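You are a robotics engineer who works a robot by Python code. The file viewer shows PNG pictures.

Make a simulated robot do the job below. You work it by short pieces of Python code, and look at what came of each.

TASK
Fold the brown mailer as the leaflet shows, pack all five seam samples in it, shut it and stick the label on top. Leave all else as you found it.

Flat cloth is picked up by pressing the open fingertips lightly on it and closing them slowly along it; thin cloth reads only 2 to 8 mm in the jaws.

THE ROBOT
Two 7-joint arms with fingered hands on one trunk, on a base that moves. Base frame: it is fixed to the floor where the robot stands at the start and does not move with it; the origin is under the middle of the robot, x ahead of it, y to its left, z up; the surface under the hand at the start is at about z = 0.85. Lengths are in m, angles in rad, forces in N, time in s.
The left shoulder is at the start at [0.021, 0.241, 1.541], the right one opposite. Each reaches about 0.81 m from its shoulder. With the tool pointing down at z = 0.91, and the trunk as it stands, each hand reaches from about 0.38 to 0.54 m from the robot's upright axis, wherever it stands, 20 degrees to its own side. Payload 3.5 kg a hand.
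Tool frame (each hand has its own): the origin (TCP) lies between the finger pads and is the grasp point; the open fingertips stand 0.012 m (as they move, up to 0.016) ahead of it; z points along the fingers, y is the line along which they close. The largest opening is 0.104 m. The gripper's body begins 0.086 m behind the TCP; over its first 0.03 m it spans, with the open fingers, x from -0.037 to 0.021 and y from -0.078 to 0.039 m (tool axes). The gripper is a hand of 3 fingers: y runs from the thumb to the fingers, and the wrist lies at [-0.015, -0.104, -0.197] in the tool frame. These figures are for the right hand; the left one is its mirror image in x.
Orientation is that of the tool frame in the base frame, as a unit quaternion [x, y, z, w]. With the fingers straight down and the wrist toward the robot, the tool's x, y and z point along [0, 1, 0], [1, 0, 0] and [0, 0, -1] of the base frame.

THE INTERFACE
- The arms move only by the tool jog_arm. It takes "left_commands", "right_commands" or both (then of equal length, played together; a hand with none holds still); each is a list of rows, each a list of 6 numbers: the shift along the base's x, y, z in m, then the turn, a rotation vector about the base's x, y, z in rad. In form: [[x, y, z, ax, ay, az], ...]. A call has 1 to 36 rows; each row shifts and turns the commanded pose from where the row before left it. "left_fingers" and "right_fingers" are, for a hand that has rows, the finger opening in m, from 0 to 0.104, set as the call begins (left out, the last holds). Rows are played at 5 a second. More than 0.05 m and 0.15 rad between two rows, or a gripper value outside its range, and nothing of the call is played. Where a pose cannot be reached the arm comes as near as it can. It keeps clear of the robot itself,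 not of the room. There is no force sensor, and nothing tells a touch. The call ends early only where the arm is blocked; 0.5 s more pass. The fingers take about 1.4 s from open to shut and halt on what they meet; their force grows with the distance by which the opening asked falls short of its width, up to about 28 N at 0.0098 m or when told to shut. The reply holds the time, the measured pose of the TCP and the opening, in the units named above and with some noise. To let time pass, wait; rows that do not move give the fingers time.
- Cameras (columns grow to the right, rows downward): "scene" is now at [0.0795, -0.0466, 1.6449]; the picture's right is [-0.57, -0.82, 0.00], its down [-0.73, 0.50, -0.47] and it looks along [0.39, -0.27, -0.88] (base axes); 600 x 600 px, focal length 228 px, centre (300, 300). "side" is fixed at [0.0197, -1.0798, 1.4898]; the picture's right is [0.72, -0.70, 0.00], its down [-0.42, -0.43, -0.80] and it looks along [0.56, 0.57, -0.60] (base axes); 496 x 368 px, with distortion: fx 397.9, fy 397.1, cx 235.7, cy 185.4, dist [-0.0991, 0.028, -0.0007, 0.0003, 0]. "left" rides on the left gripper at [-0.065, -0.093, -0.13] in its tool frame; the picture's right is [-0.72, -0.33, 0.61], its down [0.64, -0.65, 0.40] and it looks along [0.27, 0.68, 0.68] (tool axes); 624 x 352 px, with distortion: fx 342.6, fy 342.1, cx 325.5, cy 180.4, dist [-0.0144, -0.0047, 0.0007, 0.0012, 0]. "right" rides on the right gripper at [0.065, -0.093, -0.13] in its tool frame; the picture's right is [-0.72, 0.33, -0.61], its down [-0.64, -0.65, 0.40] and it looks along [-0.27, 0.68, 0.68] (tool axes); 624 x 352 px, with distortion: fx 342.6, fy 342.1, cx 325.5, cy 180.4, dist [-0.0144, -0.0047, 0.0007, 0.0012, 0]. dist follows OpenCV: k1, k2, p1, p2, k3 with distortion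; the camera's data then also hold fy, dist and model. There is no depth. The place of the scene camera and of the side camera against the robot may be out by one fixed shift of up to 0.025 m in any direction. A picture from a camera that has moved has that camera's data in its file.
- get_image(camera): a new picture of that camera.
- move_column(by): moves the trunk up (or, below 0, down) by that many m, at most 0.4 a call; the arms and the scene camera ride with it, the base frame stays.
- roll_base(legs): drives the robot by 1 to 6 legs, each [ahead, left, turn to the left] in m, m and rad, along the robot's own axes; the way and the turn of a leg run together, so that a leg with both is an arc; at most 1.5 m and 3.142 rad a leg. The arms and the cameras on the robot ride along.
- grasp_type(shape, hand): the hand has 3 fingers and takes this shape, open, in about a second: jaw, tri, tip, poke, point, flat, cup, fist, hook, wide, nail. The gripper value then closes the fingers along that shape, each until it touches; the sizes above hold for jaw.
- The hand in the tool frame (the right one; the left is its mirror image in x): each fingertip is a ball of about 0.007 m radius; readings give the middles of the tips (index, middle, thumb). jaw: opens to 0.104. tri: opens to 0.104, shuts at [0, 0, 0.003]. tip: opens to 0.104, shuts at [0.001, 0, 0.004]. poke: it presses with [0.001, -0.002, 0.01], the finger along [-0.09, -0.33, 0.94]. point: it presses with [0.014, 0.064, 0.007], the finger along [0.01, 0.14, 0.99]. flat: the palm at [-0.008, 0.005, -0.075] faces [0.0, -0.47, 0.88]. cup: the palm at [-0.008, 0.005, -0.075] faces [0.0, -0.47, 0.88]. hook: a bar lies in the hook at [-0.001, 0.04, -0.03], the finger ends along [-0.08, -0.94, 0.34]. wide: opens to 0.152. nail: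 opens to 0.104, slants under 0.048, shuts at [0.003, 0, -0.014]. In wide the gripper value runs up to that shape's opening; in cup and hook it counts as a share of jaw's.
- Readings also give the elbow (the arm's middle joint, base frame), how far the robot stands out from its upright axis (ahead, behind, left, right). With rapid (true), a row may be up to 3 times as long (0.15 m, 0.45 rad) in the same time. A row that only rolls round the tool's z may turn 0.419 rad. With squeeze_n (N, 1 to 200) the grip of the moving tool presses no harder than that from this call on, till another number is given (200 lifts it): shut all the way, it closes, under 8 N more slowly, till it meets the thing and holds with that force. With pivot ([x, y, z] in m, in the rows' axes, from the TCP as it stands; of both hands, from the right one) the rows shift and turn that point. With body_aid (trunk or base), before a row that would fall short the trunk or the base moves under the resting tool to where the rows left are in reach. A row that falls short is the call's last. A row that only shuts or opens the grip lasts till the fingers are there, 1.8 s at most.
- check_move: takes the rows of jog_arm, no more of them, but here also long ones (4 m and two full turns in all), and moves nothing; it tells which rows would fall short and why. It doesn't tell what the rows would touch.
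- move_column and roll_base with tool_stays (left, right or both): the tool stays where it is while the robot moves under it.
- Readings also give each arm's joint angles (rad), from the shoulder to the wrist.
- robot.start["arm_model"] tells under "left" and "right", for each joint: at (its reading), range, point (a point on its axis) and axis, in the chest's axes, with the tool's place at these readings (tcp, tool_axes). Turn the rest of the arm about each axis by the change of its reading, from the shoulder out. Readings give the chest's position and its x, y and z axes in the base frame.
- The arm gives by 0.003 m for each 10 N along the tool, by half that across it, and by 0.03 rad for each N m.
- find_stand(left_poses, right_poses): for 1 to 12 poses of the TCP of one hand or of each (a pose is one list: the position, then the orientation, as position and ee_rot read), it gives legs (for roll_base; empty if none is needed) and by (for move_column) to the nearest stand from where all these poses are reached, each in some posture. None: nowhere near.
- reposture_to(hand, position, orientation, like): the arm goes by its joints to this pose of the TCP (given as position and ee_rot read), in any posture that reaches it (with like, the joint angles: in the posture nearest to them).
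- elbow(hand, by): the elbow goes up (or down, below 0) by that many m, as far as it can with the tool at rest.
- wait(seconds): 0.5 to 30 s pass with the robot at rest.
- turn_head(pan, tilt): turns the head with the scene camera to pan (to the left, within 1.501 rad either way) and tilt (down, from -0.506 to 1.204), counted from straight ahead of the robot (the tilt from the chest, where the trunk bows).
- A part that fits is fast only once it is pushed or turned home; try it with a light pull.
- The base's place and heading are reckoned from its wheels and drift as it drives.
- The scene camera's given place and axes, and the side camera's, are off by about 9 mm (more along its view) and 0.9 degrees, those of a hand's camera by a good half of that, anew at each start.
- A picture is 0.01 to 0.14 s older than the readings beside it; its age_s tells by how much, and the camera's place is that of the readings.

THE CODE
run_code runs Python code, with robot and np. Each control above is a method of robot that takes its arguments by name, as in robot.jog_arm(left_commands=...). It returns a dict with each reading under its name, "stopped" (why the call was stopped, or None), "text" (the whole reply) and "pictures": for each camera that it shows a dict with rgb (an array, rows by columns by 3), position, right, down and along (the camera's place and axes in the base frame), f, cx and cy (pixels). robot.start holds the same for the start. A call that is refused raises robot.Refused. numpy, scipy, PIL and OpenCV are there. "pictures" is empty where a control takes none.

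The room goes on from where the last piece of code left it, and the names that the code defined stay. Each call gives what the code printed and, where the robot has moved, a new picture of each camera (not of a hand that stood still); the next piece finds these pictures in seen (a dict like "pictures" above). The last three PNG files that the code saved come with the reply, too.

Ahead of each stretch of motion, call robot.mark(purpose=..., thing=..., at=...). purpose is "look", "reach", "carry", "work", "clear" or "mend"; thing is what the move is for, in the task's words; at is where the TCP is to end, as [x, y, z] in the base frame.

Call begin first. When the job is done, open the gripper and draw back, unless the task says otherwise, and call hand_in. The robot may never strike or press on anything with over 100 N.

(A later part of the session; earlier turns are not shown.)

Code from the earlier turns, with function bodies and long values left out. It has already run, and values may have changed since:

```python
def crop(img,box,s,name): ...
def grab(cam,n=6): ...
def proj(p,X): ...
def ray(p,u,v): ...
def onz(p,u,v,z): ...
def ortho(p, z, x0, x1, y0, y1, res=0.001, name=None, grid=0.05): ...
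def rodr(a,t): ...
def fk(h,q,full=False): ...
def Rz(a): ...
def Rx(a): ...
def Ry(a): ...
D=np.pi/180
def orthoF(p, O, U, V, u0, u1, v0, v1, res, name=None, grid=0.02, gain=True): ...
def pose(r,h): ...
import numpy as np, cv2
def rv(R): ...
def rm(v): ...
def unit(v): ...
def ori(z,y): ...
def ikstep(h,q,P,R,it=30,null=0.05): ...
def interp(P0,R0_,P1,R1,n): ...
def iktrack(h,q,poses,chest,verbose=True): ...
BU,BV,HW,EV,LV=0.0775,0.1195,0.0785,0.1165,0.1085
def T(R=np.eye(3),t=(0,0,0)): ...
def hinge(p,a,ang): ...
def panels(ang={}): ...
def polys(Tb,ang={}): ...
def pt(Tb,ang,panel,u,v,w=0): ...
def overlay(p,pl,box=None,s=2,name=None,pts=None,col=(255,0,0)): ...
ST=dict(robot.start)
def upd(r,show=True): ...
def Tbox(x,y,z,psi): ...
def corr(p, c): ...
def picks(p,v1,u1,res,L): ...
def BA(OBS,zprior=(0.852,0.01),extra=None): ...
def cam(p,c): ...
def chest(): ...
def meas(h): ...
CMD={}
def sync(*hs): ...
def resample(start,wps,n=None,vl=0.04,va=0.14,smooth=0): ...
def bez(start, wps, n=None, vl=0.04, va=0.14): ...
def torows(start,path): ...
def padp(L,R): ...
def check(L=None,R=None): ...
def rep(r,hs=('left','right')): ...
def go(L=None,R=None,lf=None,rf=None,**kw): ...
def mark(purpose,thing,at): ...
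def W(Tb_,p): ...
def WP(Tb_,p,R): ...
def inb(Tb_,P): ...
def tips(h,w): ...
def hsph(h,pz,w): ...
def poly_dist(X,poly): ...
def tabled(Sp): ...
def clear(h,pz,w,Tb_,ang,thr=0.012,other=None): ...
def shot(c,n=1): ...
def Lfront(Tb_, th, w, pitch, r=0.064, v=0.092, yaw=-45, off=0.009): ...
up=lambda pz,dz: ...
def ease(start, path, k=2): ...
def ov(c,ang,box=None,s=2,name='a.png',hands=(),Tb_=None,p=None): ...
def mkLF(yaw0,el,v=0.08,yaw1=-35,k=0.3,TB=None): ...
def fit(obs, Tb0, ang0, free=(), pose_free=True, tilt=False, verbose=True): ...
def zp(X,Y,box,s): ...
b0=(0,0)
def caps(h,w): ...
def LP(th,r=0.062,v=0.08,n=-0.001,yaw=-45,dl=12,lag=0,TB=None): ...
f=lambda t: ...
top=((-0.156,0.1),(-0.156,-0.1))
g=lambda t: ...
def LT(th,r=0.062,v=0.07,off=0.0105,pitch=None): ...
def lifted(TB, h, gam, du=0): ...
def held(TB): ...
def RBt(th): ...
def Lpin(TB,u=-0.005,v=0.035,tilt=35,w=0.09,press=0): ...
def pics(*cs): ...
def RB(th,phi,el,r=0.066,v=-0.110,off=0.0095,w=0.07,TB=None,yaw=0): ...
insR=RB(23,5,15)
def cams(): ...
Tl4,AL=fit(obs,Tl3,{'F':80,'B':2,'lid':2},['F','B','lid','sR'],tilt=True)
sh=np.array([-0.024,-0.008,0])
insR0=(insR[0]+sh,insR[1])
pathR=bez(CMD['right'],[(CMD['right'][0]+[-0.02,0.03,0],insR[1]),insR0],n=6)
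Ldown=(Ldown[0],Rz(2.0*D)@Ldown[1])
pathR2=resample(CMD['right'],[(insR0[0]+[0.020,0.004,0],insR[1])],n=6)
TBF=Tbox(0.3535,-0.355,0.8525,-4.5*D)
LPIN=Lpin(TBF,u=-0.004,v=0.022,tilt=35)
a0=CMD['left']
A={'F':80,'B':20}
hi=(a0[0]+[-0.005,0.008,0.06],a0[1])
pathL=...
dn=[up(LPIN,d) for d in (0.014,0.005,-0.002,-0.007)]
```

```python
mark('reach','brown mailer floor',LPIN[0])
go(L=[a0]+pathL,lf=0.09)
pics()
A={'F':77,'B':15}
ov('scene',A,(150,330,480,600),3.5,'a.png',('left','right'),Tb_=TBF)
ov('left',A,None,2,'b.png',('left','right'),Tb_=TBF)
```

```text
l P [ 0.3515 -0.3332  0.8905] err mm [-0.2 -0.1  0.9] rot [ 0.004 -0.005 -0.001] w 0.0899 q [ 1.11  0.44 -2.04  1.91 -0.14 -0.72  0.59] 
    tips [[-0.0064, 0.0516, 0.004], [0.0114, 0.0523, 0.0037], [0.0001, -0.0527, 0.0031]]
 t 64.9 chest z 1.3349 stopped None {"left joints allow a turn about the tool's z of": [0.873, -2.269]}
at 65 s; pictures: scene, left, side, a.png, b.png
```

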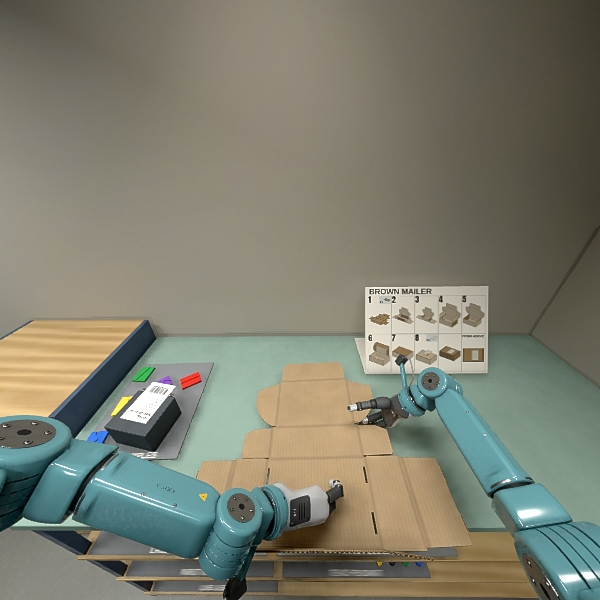

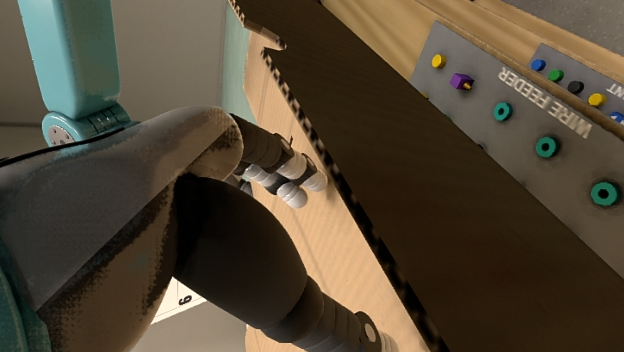

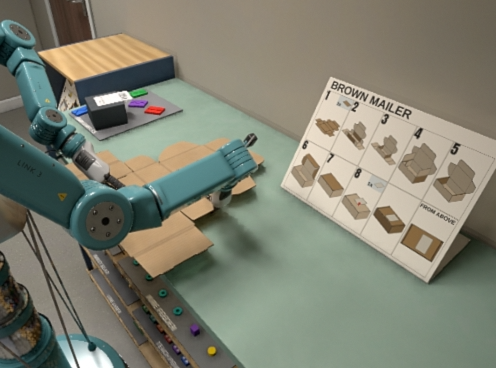

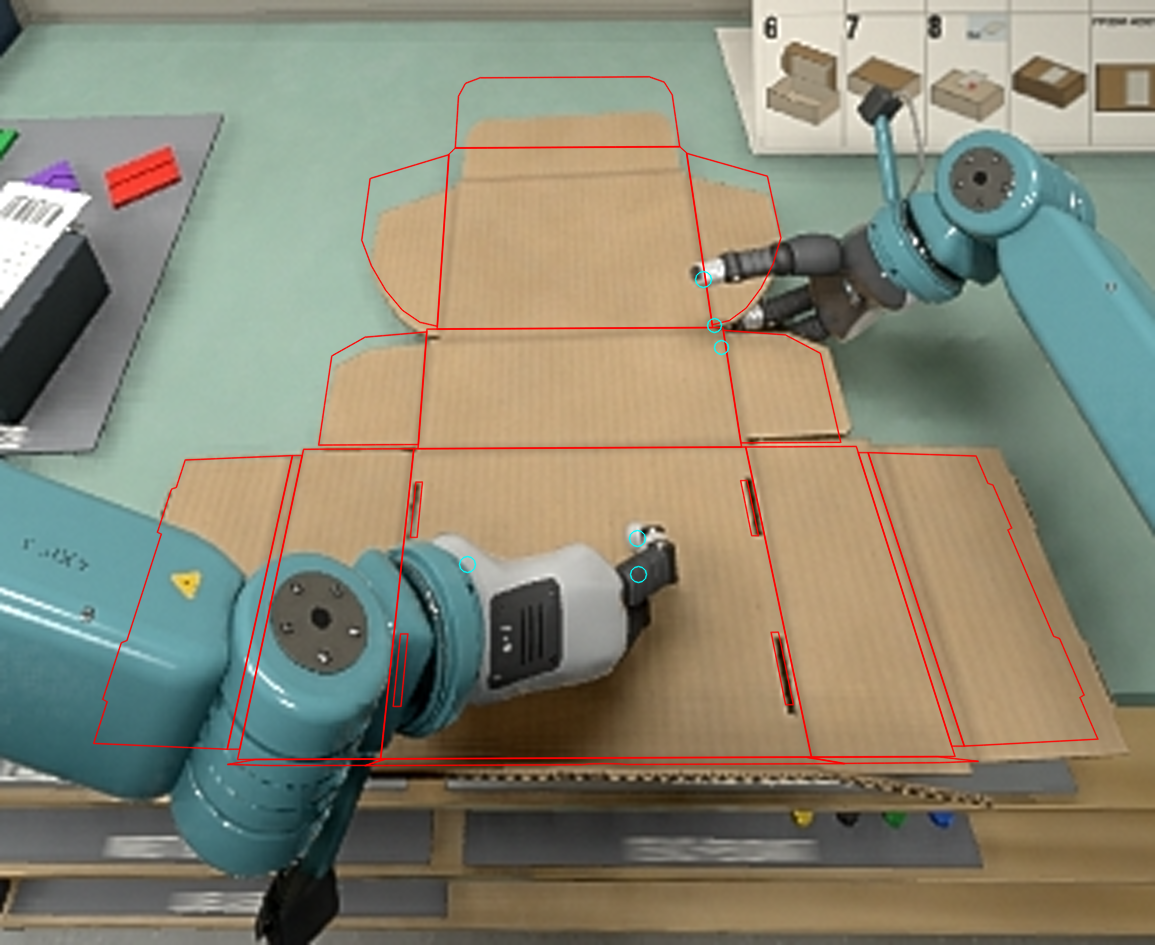

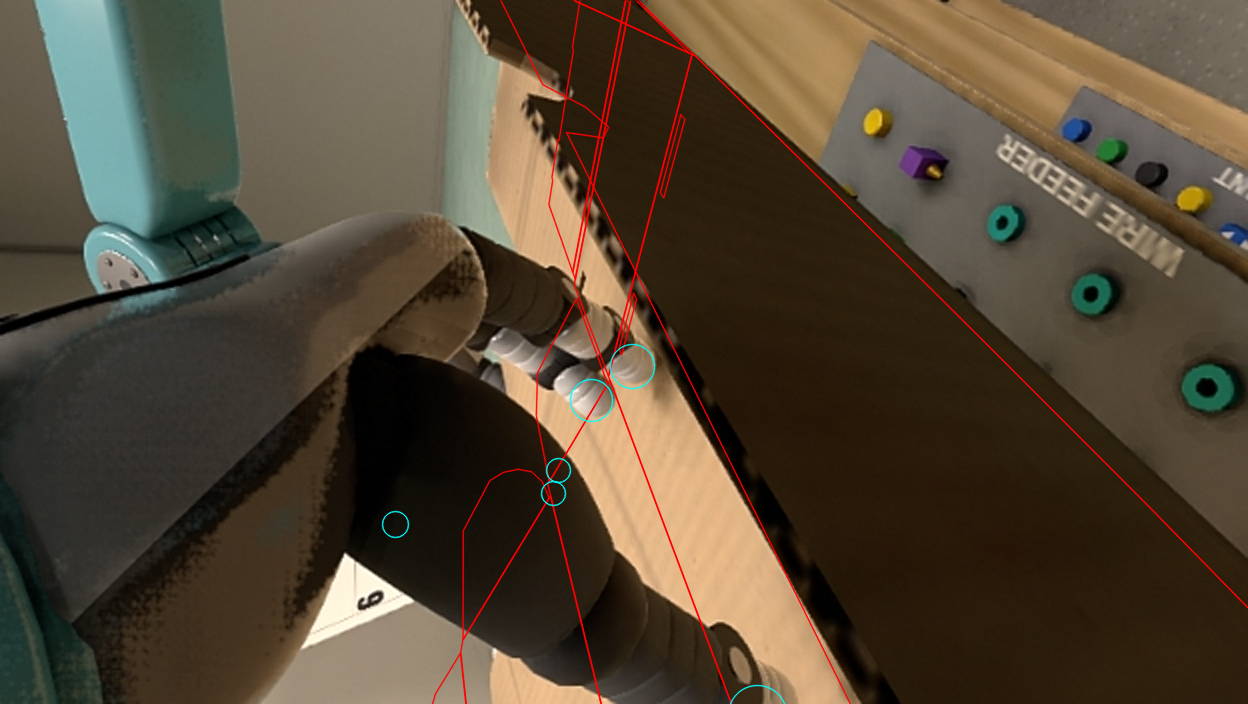

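```python
mark('work','brown mailer floor',dn[-1][0])
go(L=dn)
pics()
A={'F':77,'B':23}
ov('scene',A,(150,330,480,600),3.5,'a.png',('left','right'),Tb_=TBF)
ov('right',A,None,2,'c.png',('right',),Tb_=TBF)
print(inb(TBF,meas('right')[0]+meas('right')[1]@np.array(ST['right_fingertips'][1])))
```

```text
l P [ 0.3509 -0.3337  0.8638] err mm [-0.8 -0.6  6.2] rot [-0.009 -0.004 -0.001] w 0.0888 q [ 1.03  0.44 -2.02  1.82 -0.22 -0.66  0.61] 
    tips [[-0.0032, 0.051, 0.0037], [0.0114, 0.0523, 0.0037], [0.0036, -0.054, 0.0016]]
 t 66.2 chest z 1.3356 stopped None {"left joints allow a turn about the tool's z of": [0.873, -2.094]}
[ 0.13714356 -0.11289476  0.01128734]
at 66 s; pictures: scene, left, side, a.png, c.png
```

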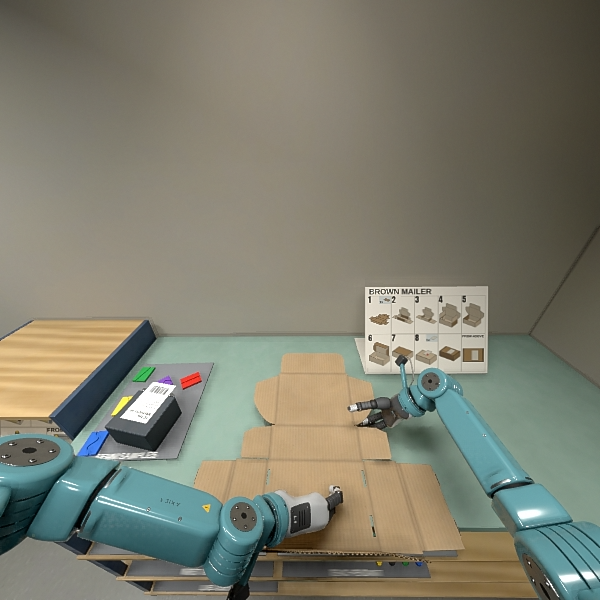

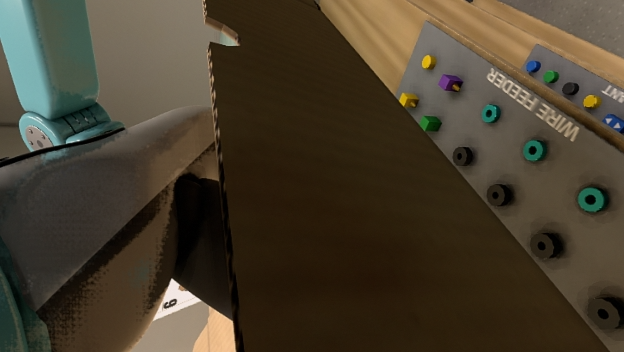

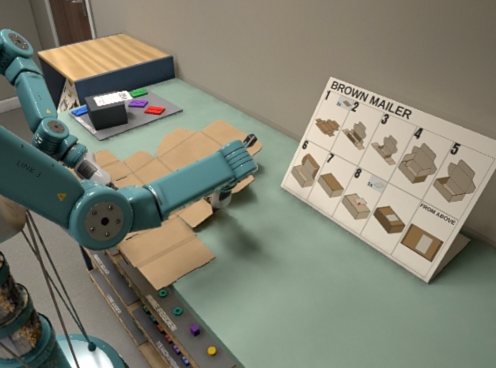

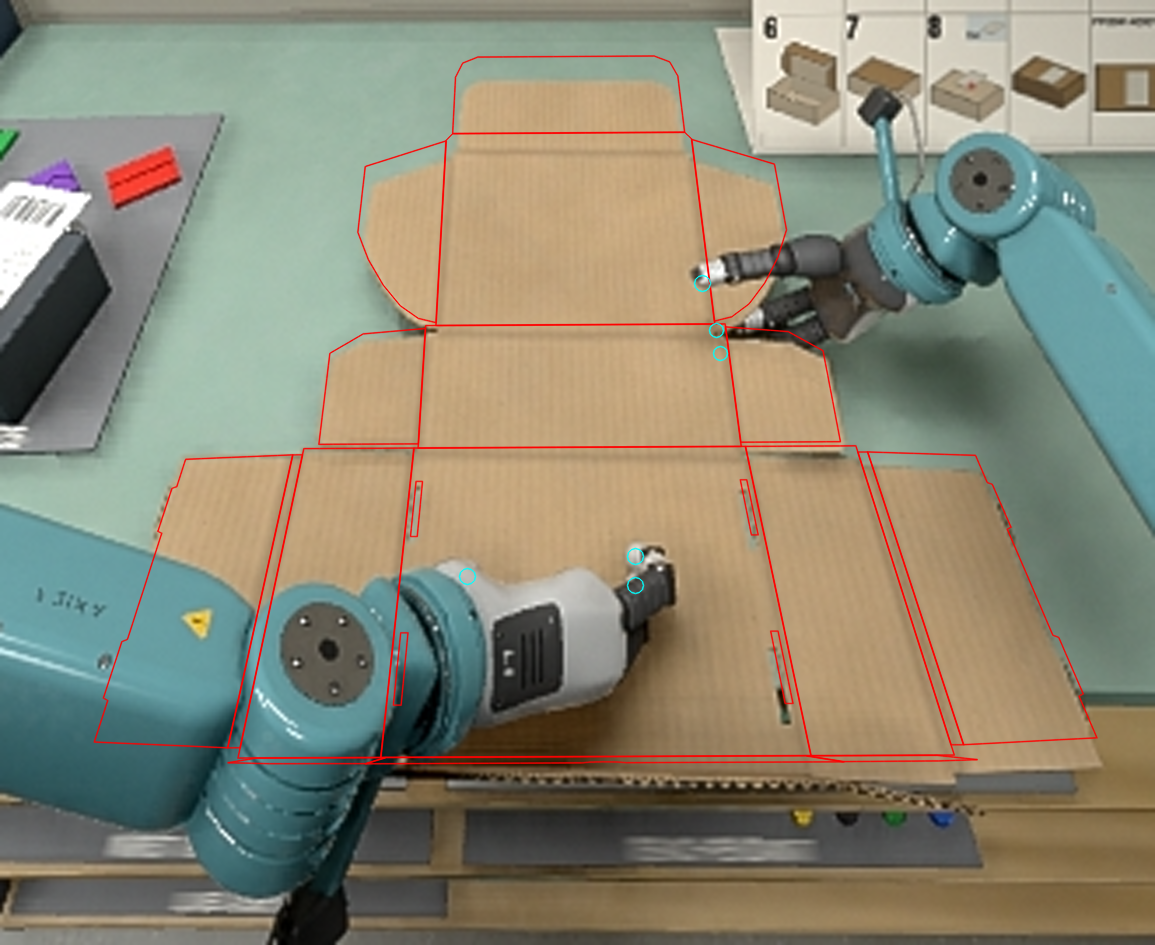

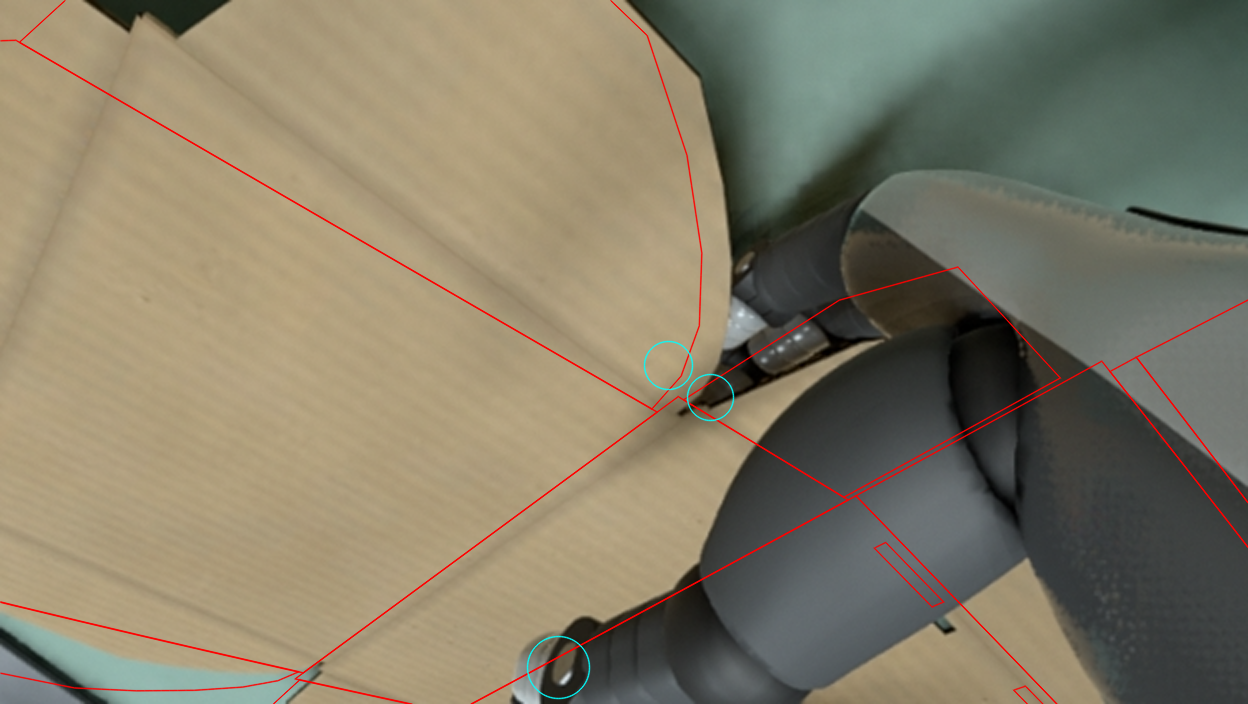

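```python
ps,pl,pr_,pd=cams();bs=(150,330);s_=3.5
obs=[(ps,zp(186,459,bs,s_),'iL',(0.071,0.282)),(ps,zp(976,469,bs,s_),'iR',(0.071,-0.282)),(ps,zp(1101,765,bs,s_),'iR',(-0.071,-0.282)),(ps,zp(953,784,bs,s_),'sR',(-0.0775,-0.199)),(ps,zp(436,331,bs,s_),'B',(0.157,0.1085)),(ps,zp(720,333,bs,s_),'B',(0.157,-0.1085)),(ps,zp(742,453,bs,s_),'base',(0.079,-0.1165)),(ps,zp(418,447,bs,s_),'base',(0.079,0.1165)),(ps,zp(780,686,bs,s_),'base',(-0.0405,-0.113)),(ps,zp(700,777,bs,s_),'F',top),(ps,zp(560,151,bs,s_),'lid',((0.3075,0),(0.3075,0.1))),
(pd,np.array([165,291.]),'iR',(-0.071,-0.282)),(pd,np.array([215,258.]),'iR',(0.071,-0.282)),(pl,np.array([228,230.]),'F',top),(pl,np.array([470,185.]),'base',((-0.079,0),(-0.079,0.1))),(pr_,zp(680,414,b0,2),'B',(0.157,-0.1085))]
TBF,A=fit(obs,TBF,{'F':75,'B':21},['F','B','lid'])
print(inb(TBF,meas('right')[0]+meas('right')[1]@np.array(ST['right_fingertips'][1])), inb(TBF,meas('left')[0]))
def RBt(th,w=0.07): return RB(th,np.interp(th,[22,100,138],[5,62,88]),np.interp(th,[22,90,138],[15,10,10]),r=0.064,v=-0.109,w=w)
for th in (25,45,70,90,110,125,138):
    a={'F':75,'B':th}
    print(th,RBt(th)[0].round(3),clear('right',RBt(th),0.07,TBF,a,other=hsph('left',meas('left'),0.09)),clear('left',meas('left'),0.09,TBF,a))
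check(R=resample(CMD['right'],[RBt(t) for t in range(28,140,5)],vl=0.012))
```

```text
pos [ 0.3462 -0.3545  0.8525] yaw -5.0 tilt [0. 0. 1.] {'F': 70.7, 'B': 19.4, 'lid': -4.9} res [2.2 2.  1.6 2.6 0.6 0.9 1.2 2.3 1.2 4.4 0.  5.7 2.2 0.4 1.6 1.2]
[ 0.14546676 -0.11153922  0.01128734] [0.00286526 0.021113   0.0113    ]
25 [ 0.482 -0.469  0.914] {'B': '2(y41,z4)', 'lid': '7(y41,z4)', 'eBR': '-8(y45,z-55)', 'dR': '7(y41,z4)', 'table': '7(y51,z-10)'} {'base': '0(y-52,z2)', 'F': '5(y-89,z-138)', 'eFL': '7(y-89,z-138)', 'table': '1(y-52,z2)'}
45 [ 0.461 -0.468  0.934] {'B': '2(y41,z4)', 'lid': '9(y41,z4)', 'eBR': '-6(y45,z-55)', 'dR': '8(y41,z-52)'} {'base': '0(y-52,z2)', 'F': '5(y-89,z-138)', 'eFL': '7(y-89,z-138)', 'table': '1(y-52,z2)'}
70 [ 0.426 -0.467  0.949] {'B': '2(y41,z4)', 'lid': '10(y41,z4)', 'eBR': '-1(y42,z-60)', 'dR': '11(y41,z4)'} {'base': '0(y-52,z2)', 'F': '5(y-89,z-138)', 'eFL': '7(y-89,z-138)', 'table': '1(y-52,z2)'}
90 [ 0.396 -0.466  0.95 ] {'B': '2(y41,z4)', 'lid': '10(y41,z4)', 'eBR': '1(y42,z-60)'} {'base': '0(y-52,z2)', 'F': '5(y-89,z-138)', 'eFL': '7(y-89,z-138)', 'table': '1(y-52,z2)'}
110 [ 0.366 -0.465  0.942] {'B': '2(y41,z4)', 'lid': '10(y41,z4)', 'eBR': '4(y42,z-60)'} {'base': '0(y-52,z2)', 'F': '5(y-89,z-138)', 'eFL': '7(y-89,z-138)', 'table': '1(y-52,z2)'}
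125 [ 0.346 -0.465  0.93 ] {'B': '2(y41,z4)', 'lid': '10(y41,z4)', 'eBR': '4(y44,z0)', 'dR': '10(y-37,z-70)'} {'base': '0(y-52,z2)', 'F': '5(y-89,z-138)', 'lid': '-4(y-89,z-178)', 'tuck': '-3(y-89,z-178)', 'eFL': '7(y-89,z-138)', 'dL': '-4(y-89,z-178)', 'table': '1(y-52,z2)'}
138 [ 0.331 -0.464  0.915] {'B': '2(y41,z4)', 'lid': '10(y41,z4)', 'eBR': '4(y44,z0)', 'dR': '3(y-37,z-70)'} {'base': '0(y-52,z2)', 'F': '5(y-89,z-138)', 'lid': '-36(y-75,z-159)', 'tuck': '-32(y-89,z-178)', 'eFL': '7(y-89,z-138)', 'dL': '-34(y-89,z-178)', 'table': '1(y-52,z2)'}
check(16 rows/1): every row is in reach
at 66 s; pictures: scene, side
```

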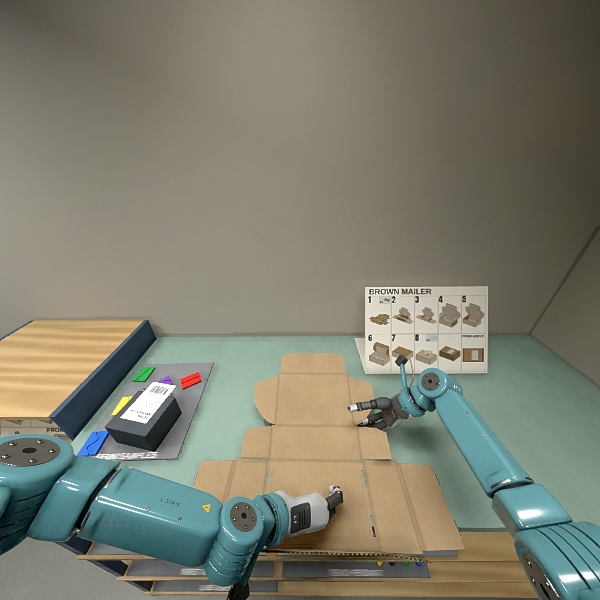

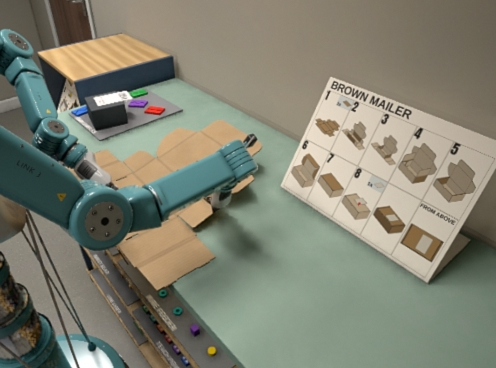

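```python
def RBt(th,w=0.07): return RB(th,np.interp(th,[20,100,138],[5,62,88]),np.interp(th,[22,90,138],[15,10,10]),r=np.interp(th,[20,70],[0.068,0.066]),v=-0.1105,w=w)
path=resample(CMD['right'],[RBt(t) for t in range(25,106,5)],vl=0.011)
mark('work','brown mailer back wall',path[-1][0])
go(R=path)
print(ST['left_position'],ST['left_fingertips'])
pics()
A={'F':72,'B':103}
ov('scene',A,(150,330,480,600),3.5,'a.png',('left','right'),Tb_=TBF)
ov('side',A,(40,60,340,300),4,'b.png',('left','right'),Tb_=TBF)
ov('right',A,None,2,'c.png',('right',),Tb_=TBF)
```

```text
r P [ 0.3751 -0.4674  0.9481] err mm [ 2.6 -0.5  1.6] rot [-0.003 -0.009 -0.004] w 0.0704 q [-0.15  0.27  0.04  1.74  1.37 -0.96  0.5 ] 
    tips [[0.0061, 0.0425, 0.0051], [-0.0112, 0.0397, 0.004], [0.0, -0.0434, 0.0033]]
 t 69.1 chest z 1.3356 stopped None {"right joints allow a turn about the tool's z of": [2.618, -1.745]}
[0.351, -0.3347, 0.8645] [[-0.007, 0.0518, 0.0038], [0.0114, 0.0523, 0.0037], [-0.0002, -0.0533, 0.0032]]
at 69 s; pictures: scene, right, side, a.png, b.png, c.png
```

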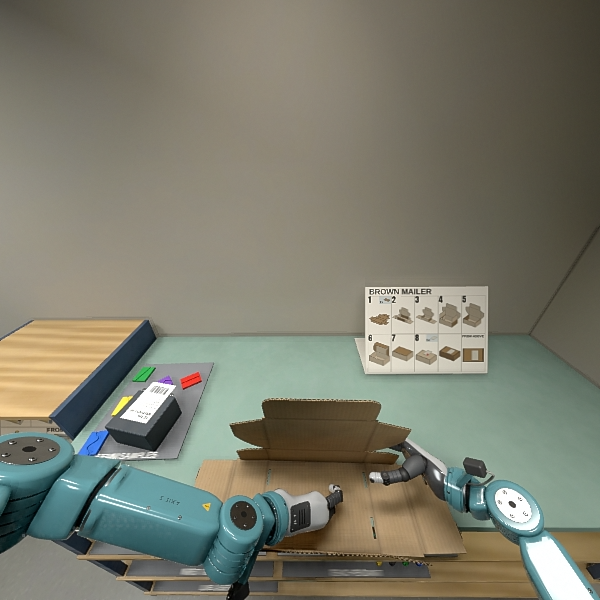

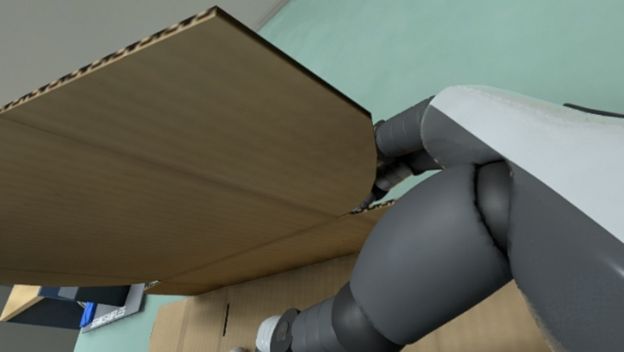

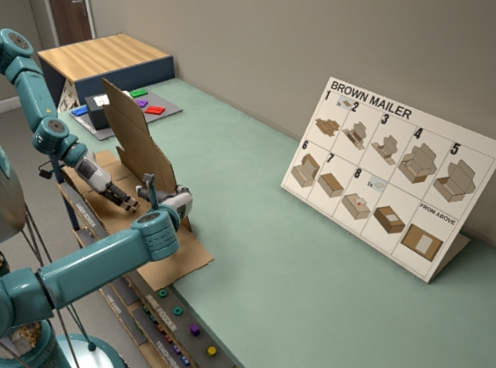

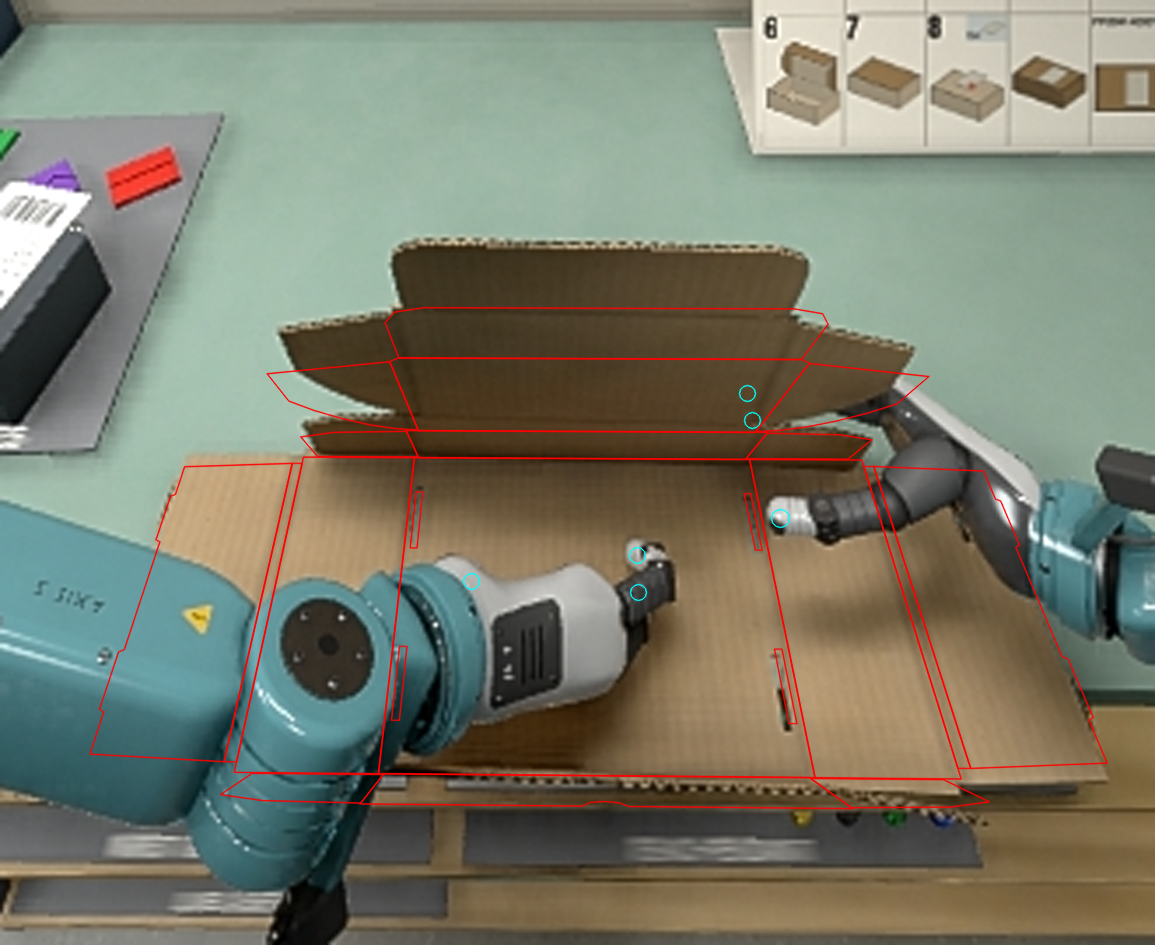

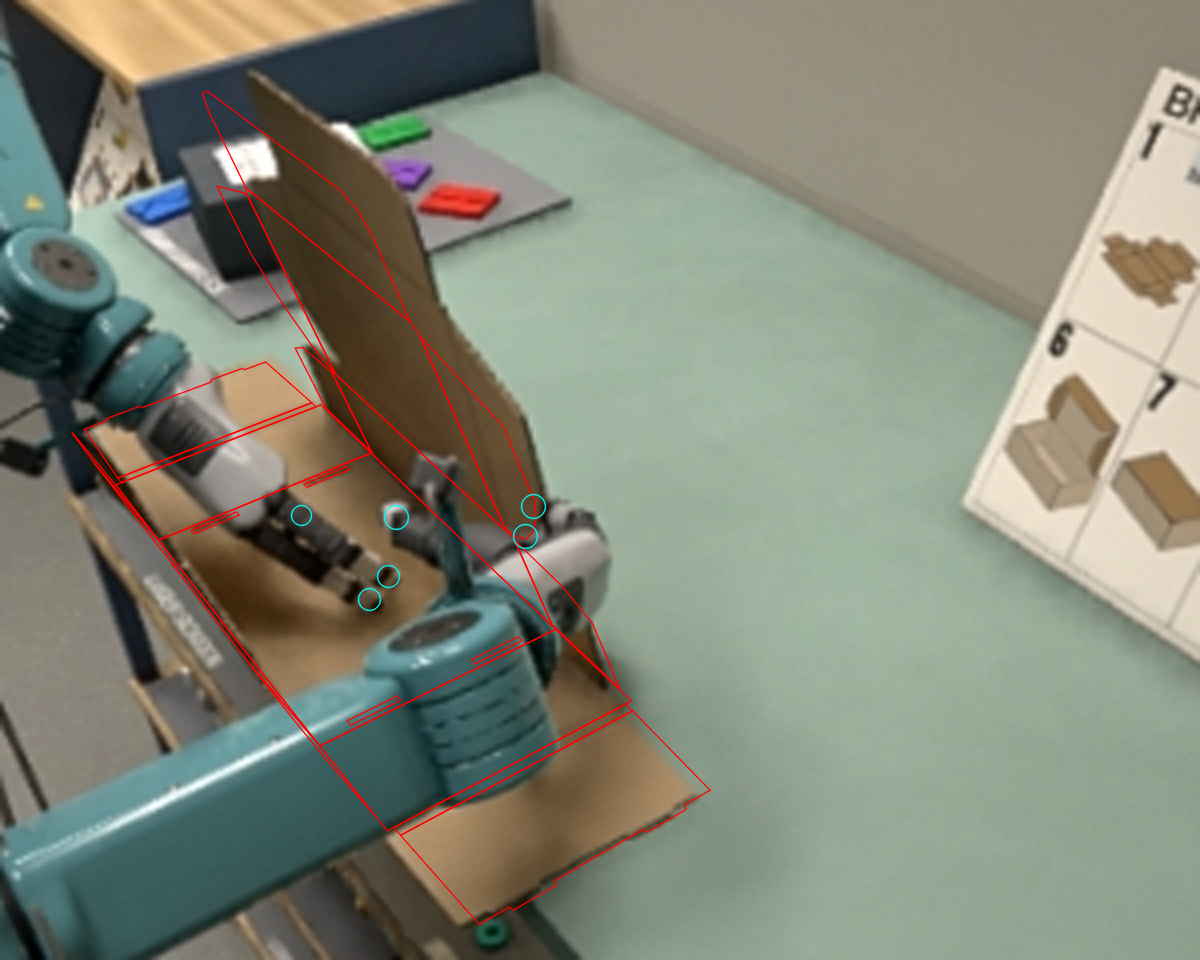

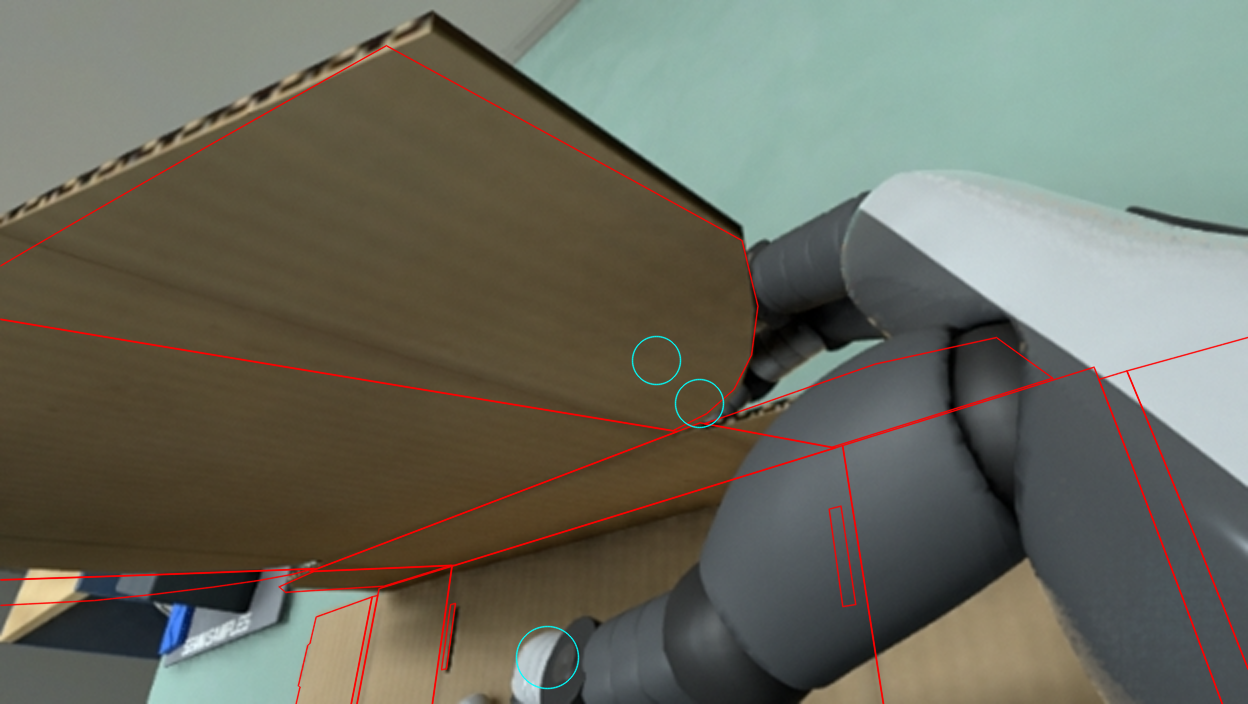

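```python
ps,pl,pr_,pd=cams();bs=(150,330);s_=3.5
obs=[(ps,zp(189,456,bs,s_),'iL',(0.071,0.282)),(ps,zp(1106,779,bs,s_),'iR',(-0.071,-0.282)),(ps,zp(958,793,bs,s_),'sR',(-0.0775,-0.199)),(ps,zp(783,694,bs,s_),'base',(-0.0405,-0.113)),(ps,zp(415,456,bs,s_),'base',(0.079,0.1165)),(ps,zp(700,783,bs,s_),'F',top),(ps,zp(600,243,bs,s_),'tuck',((0.3805,0),(0.3805,0.1))),(ps,zp(402,311,bs,s_),'lid',(0.3075,0.103)),(ps,zp(796,315,bs,s_),'lid',(0.3075,-0.103)),(ps,zp(392,411,bs,s_),'B',(0.156,0.1165)),
(pd,zp(463,925,(40,60),4),'iR',(-0.071,-0.282)),(pd,zp(697,796,(40,60),4),'iR',(0.071,-0.282)),(pr_,zp(448,640,b0,2),'base',(0.0405,0.113)),(pr_,zp(320,563,b0,2),'B',(0.156,0.1085))]
TBF,A=fit(obs,TBF,{'F':75,'B':98},['F','B','lid'])
print(inb(TBF@panels(A)['B'][0],meas('right')[0]+meas('right')[1]@np.array(ST['right_fingertips'][1])))
path=resample(CMD['right'],[RBt(t) for t in range(108,134,5)],vl=0.008)
mark('work','brown mailer back wall',path[-1][0])
go(R=path)
print(ST['left_position'],ST['left_fingertips'])
pics()
A={'F':72,'B':127}
ov('scene',A,(150,330,480,600),3.5,'a.png',('left','right'),Tb_=TBF)
ov('side',A,(10,60,310,300),4,'b.png',('left','right'),Tb_=TBF)
ov('right',A,None,2,'c.png',('right',),Tb_=TBF)
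```

```text
pos [ 0.3442 -0.3522  0.8525] yaw -5.9 tilt [0. 0. 1.] {'F': 79.7, 'B': 99.8, 'lid': -4.0} res [2.3 0.8 0.3 0.4 0.7 0.  0.4 0.2 2.1 5.  0.4 0.5 1.8 2.4]
[ 0.14591513 -0.11168857 -0.00866403]
 r P [ 0.3316 -0.4642  0.9253] err mm [ 0.3 -0.9  2.7] rot [ 0.003 -0.011 -0.003] w 0.0710 q [-0.26  0.2   0.1   1.62  1.74 -0.94 -0.2 ] 
    tips [[0.0061, 0.0425, 0.0051], [-0.0115, 0.0429, 0.004], [0.0, -0.0434, 0.0033]]
 t 71.0 chest z 1.3355 stopped None {"right joints allow a turn about the tool's z of": [3.316, -1.396]}
[0.3489, -0.3352, 0.8631] [[-0.0036, 0.0523, 0.0038], [0.0108, 0.0495, 0.0035], [0.0041, -0.0496, 0.0037]]
at 71 s; pictures: scene, right, side, a.png, b.png, c.png
```

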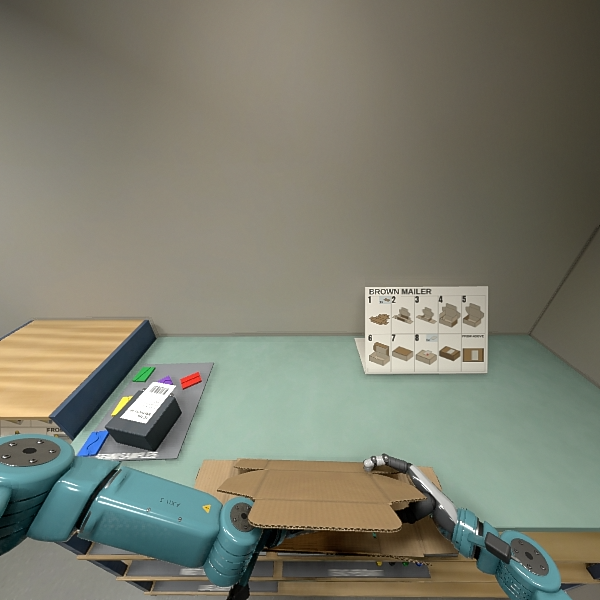

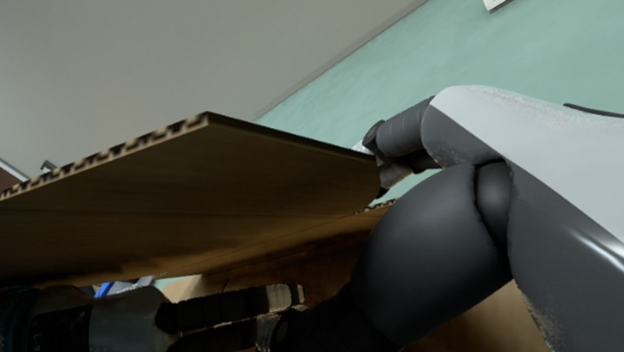

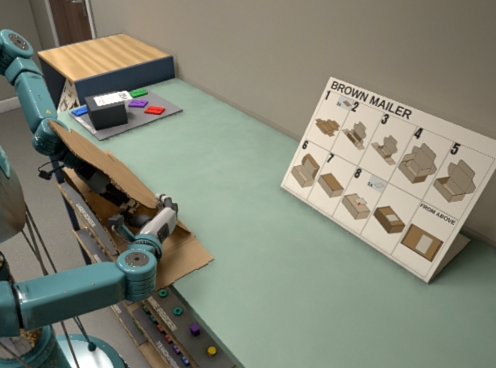

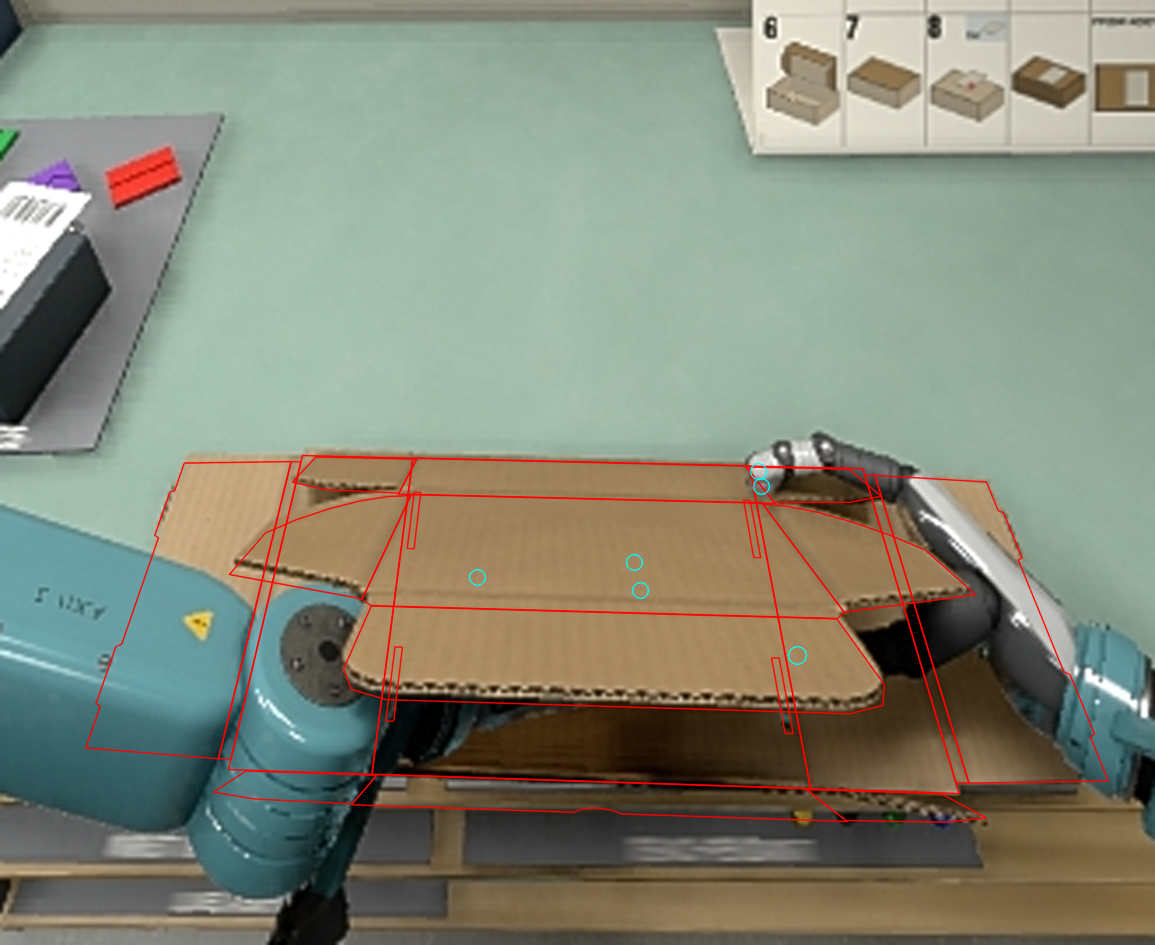

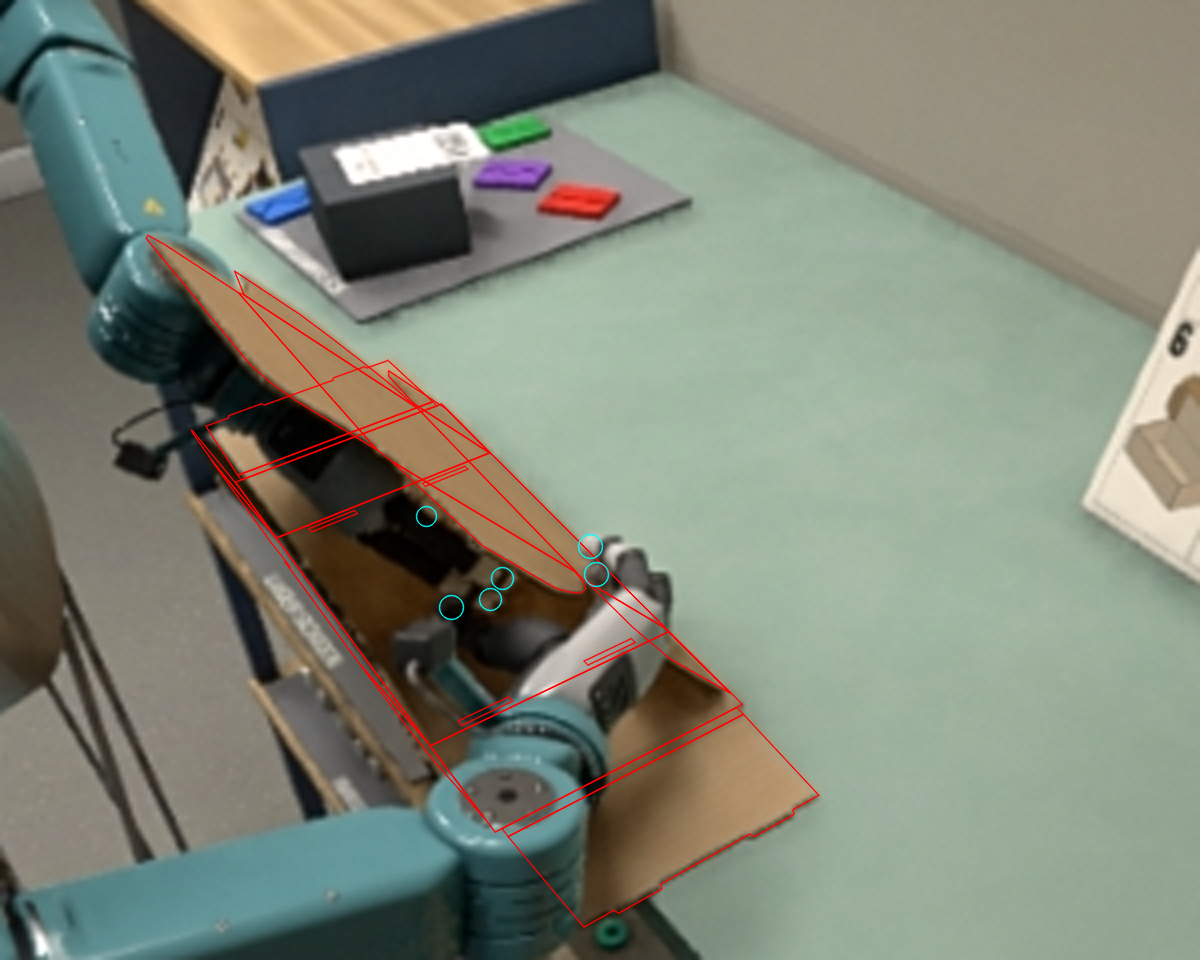

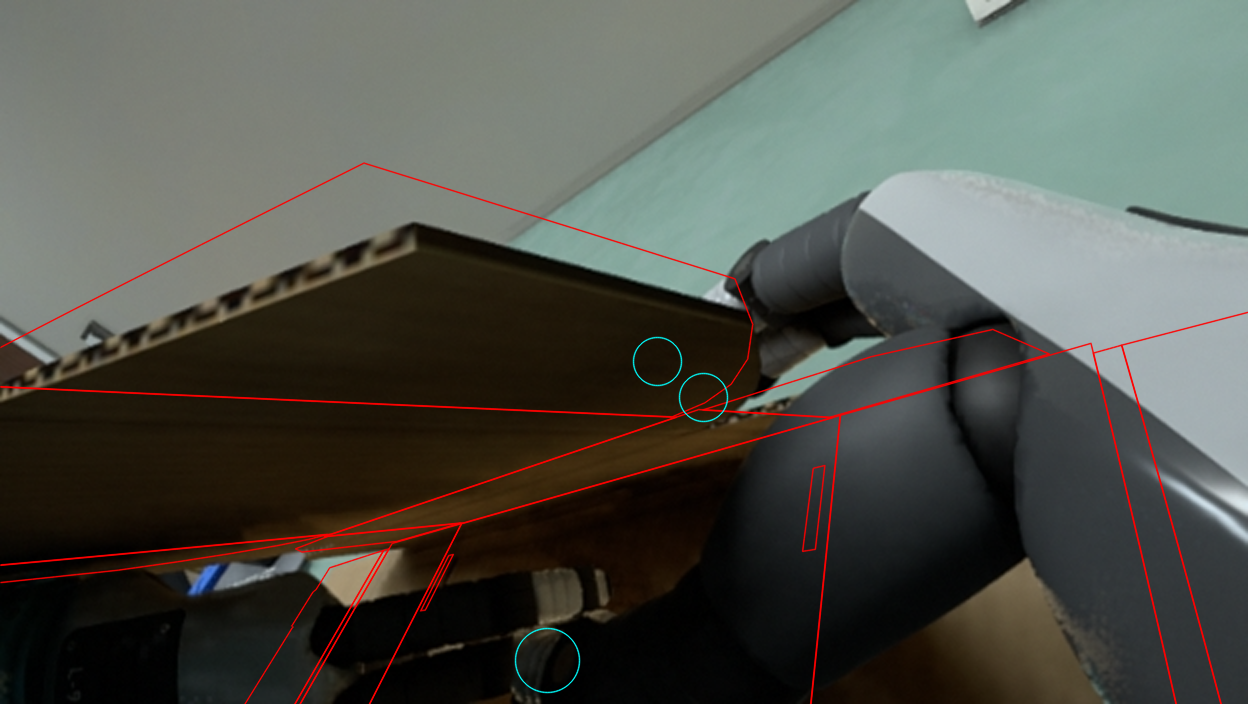

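```python
for th in (140,146):
    a={'F':77,'B':th-4}
    print(th,clear('right',RBt(th),0.07,TBF,a,other=hsph('left',meas('left'),0.09)))
mark('work','brown mailer back wall',RBt(145)[0])
go(R=[RBt(137),RBt(141),RBt(145)])
print(ST['left_position'],ST['left_fingertips'])
pics()
A={'F':77,'B':139,'lid':-15}
ov('scene',A,(150,330,480,600),3.5,'a.png',('left','right'),Tb_=TBF)
ov('side',A,(10,60,310,300),4,'b.png',('left','right'),Tb_=TBF)
ov('right',A,None,2,'c.png',('right',),Tb_=TBF)
P_,R_=meas('right');t=inb(TBF,P_+R_@np.array(ST['right_fingertips'][1]));print(t,np.arctan2(t[2],t[0]-BU)/D+np.arcsin(0.0087/np.hypot(t[2],t[0]-BU))/D)
```

```text
140 {'B': '-2(y41,z4)', 'lid': '6(y41,z4)', 'eBR': '0(y44,z0)', 'dR': '7(y41,z4)'}
146 {'B': '-2(y41,z4)', 'lid': '6(y41,z4)', 'eBR': '0(y44,z0)', 'dR': '2(y-37,z-70)'}
 r P [ 0.3222 -0.4628  0.914 ] err mm [ 2.3 -0.2  2.9] rot [ 0.001 -0.018 -0.002] w 0.0721 q [-0.27  0.22  0.06  1.56  1.86 -0.93 -0.37] 
    tips [[0.0061, 0.0425, 0.0051], [-0.0099, 0.0451, 0.0039], [0.0, -0.0434, 0.0033]]
 t 72.1 chest z 1.3361 stopped None {"right joints allow a turn about the tool's z of": [3.316, -1.396]}
[0.3488, -0.3352, 0.863] [[-0.0036, 0.0523, 0.0038], [0.0108, 0.0495, 0.0035], [0.0053, -0.0502, 0.0038]]
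[ 0.03453384 -0.11045211  0.05033665] 138.03716263961002
at 72 s; pictures: scene, right, side, a.png, b.png, c.png
```

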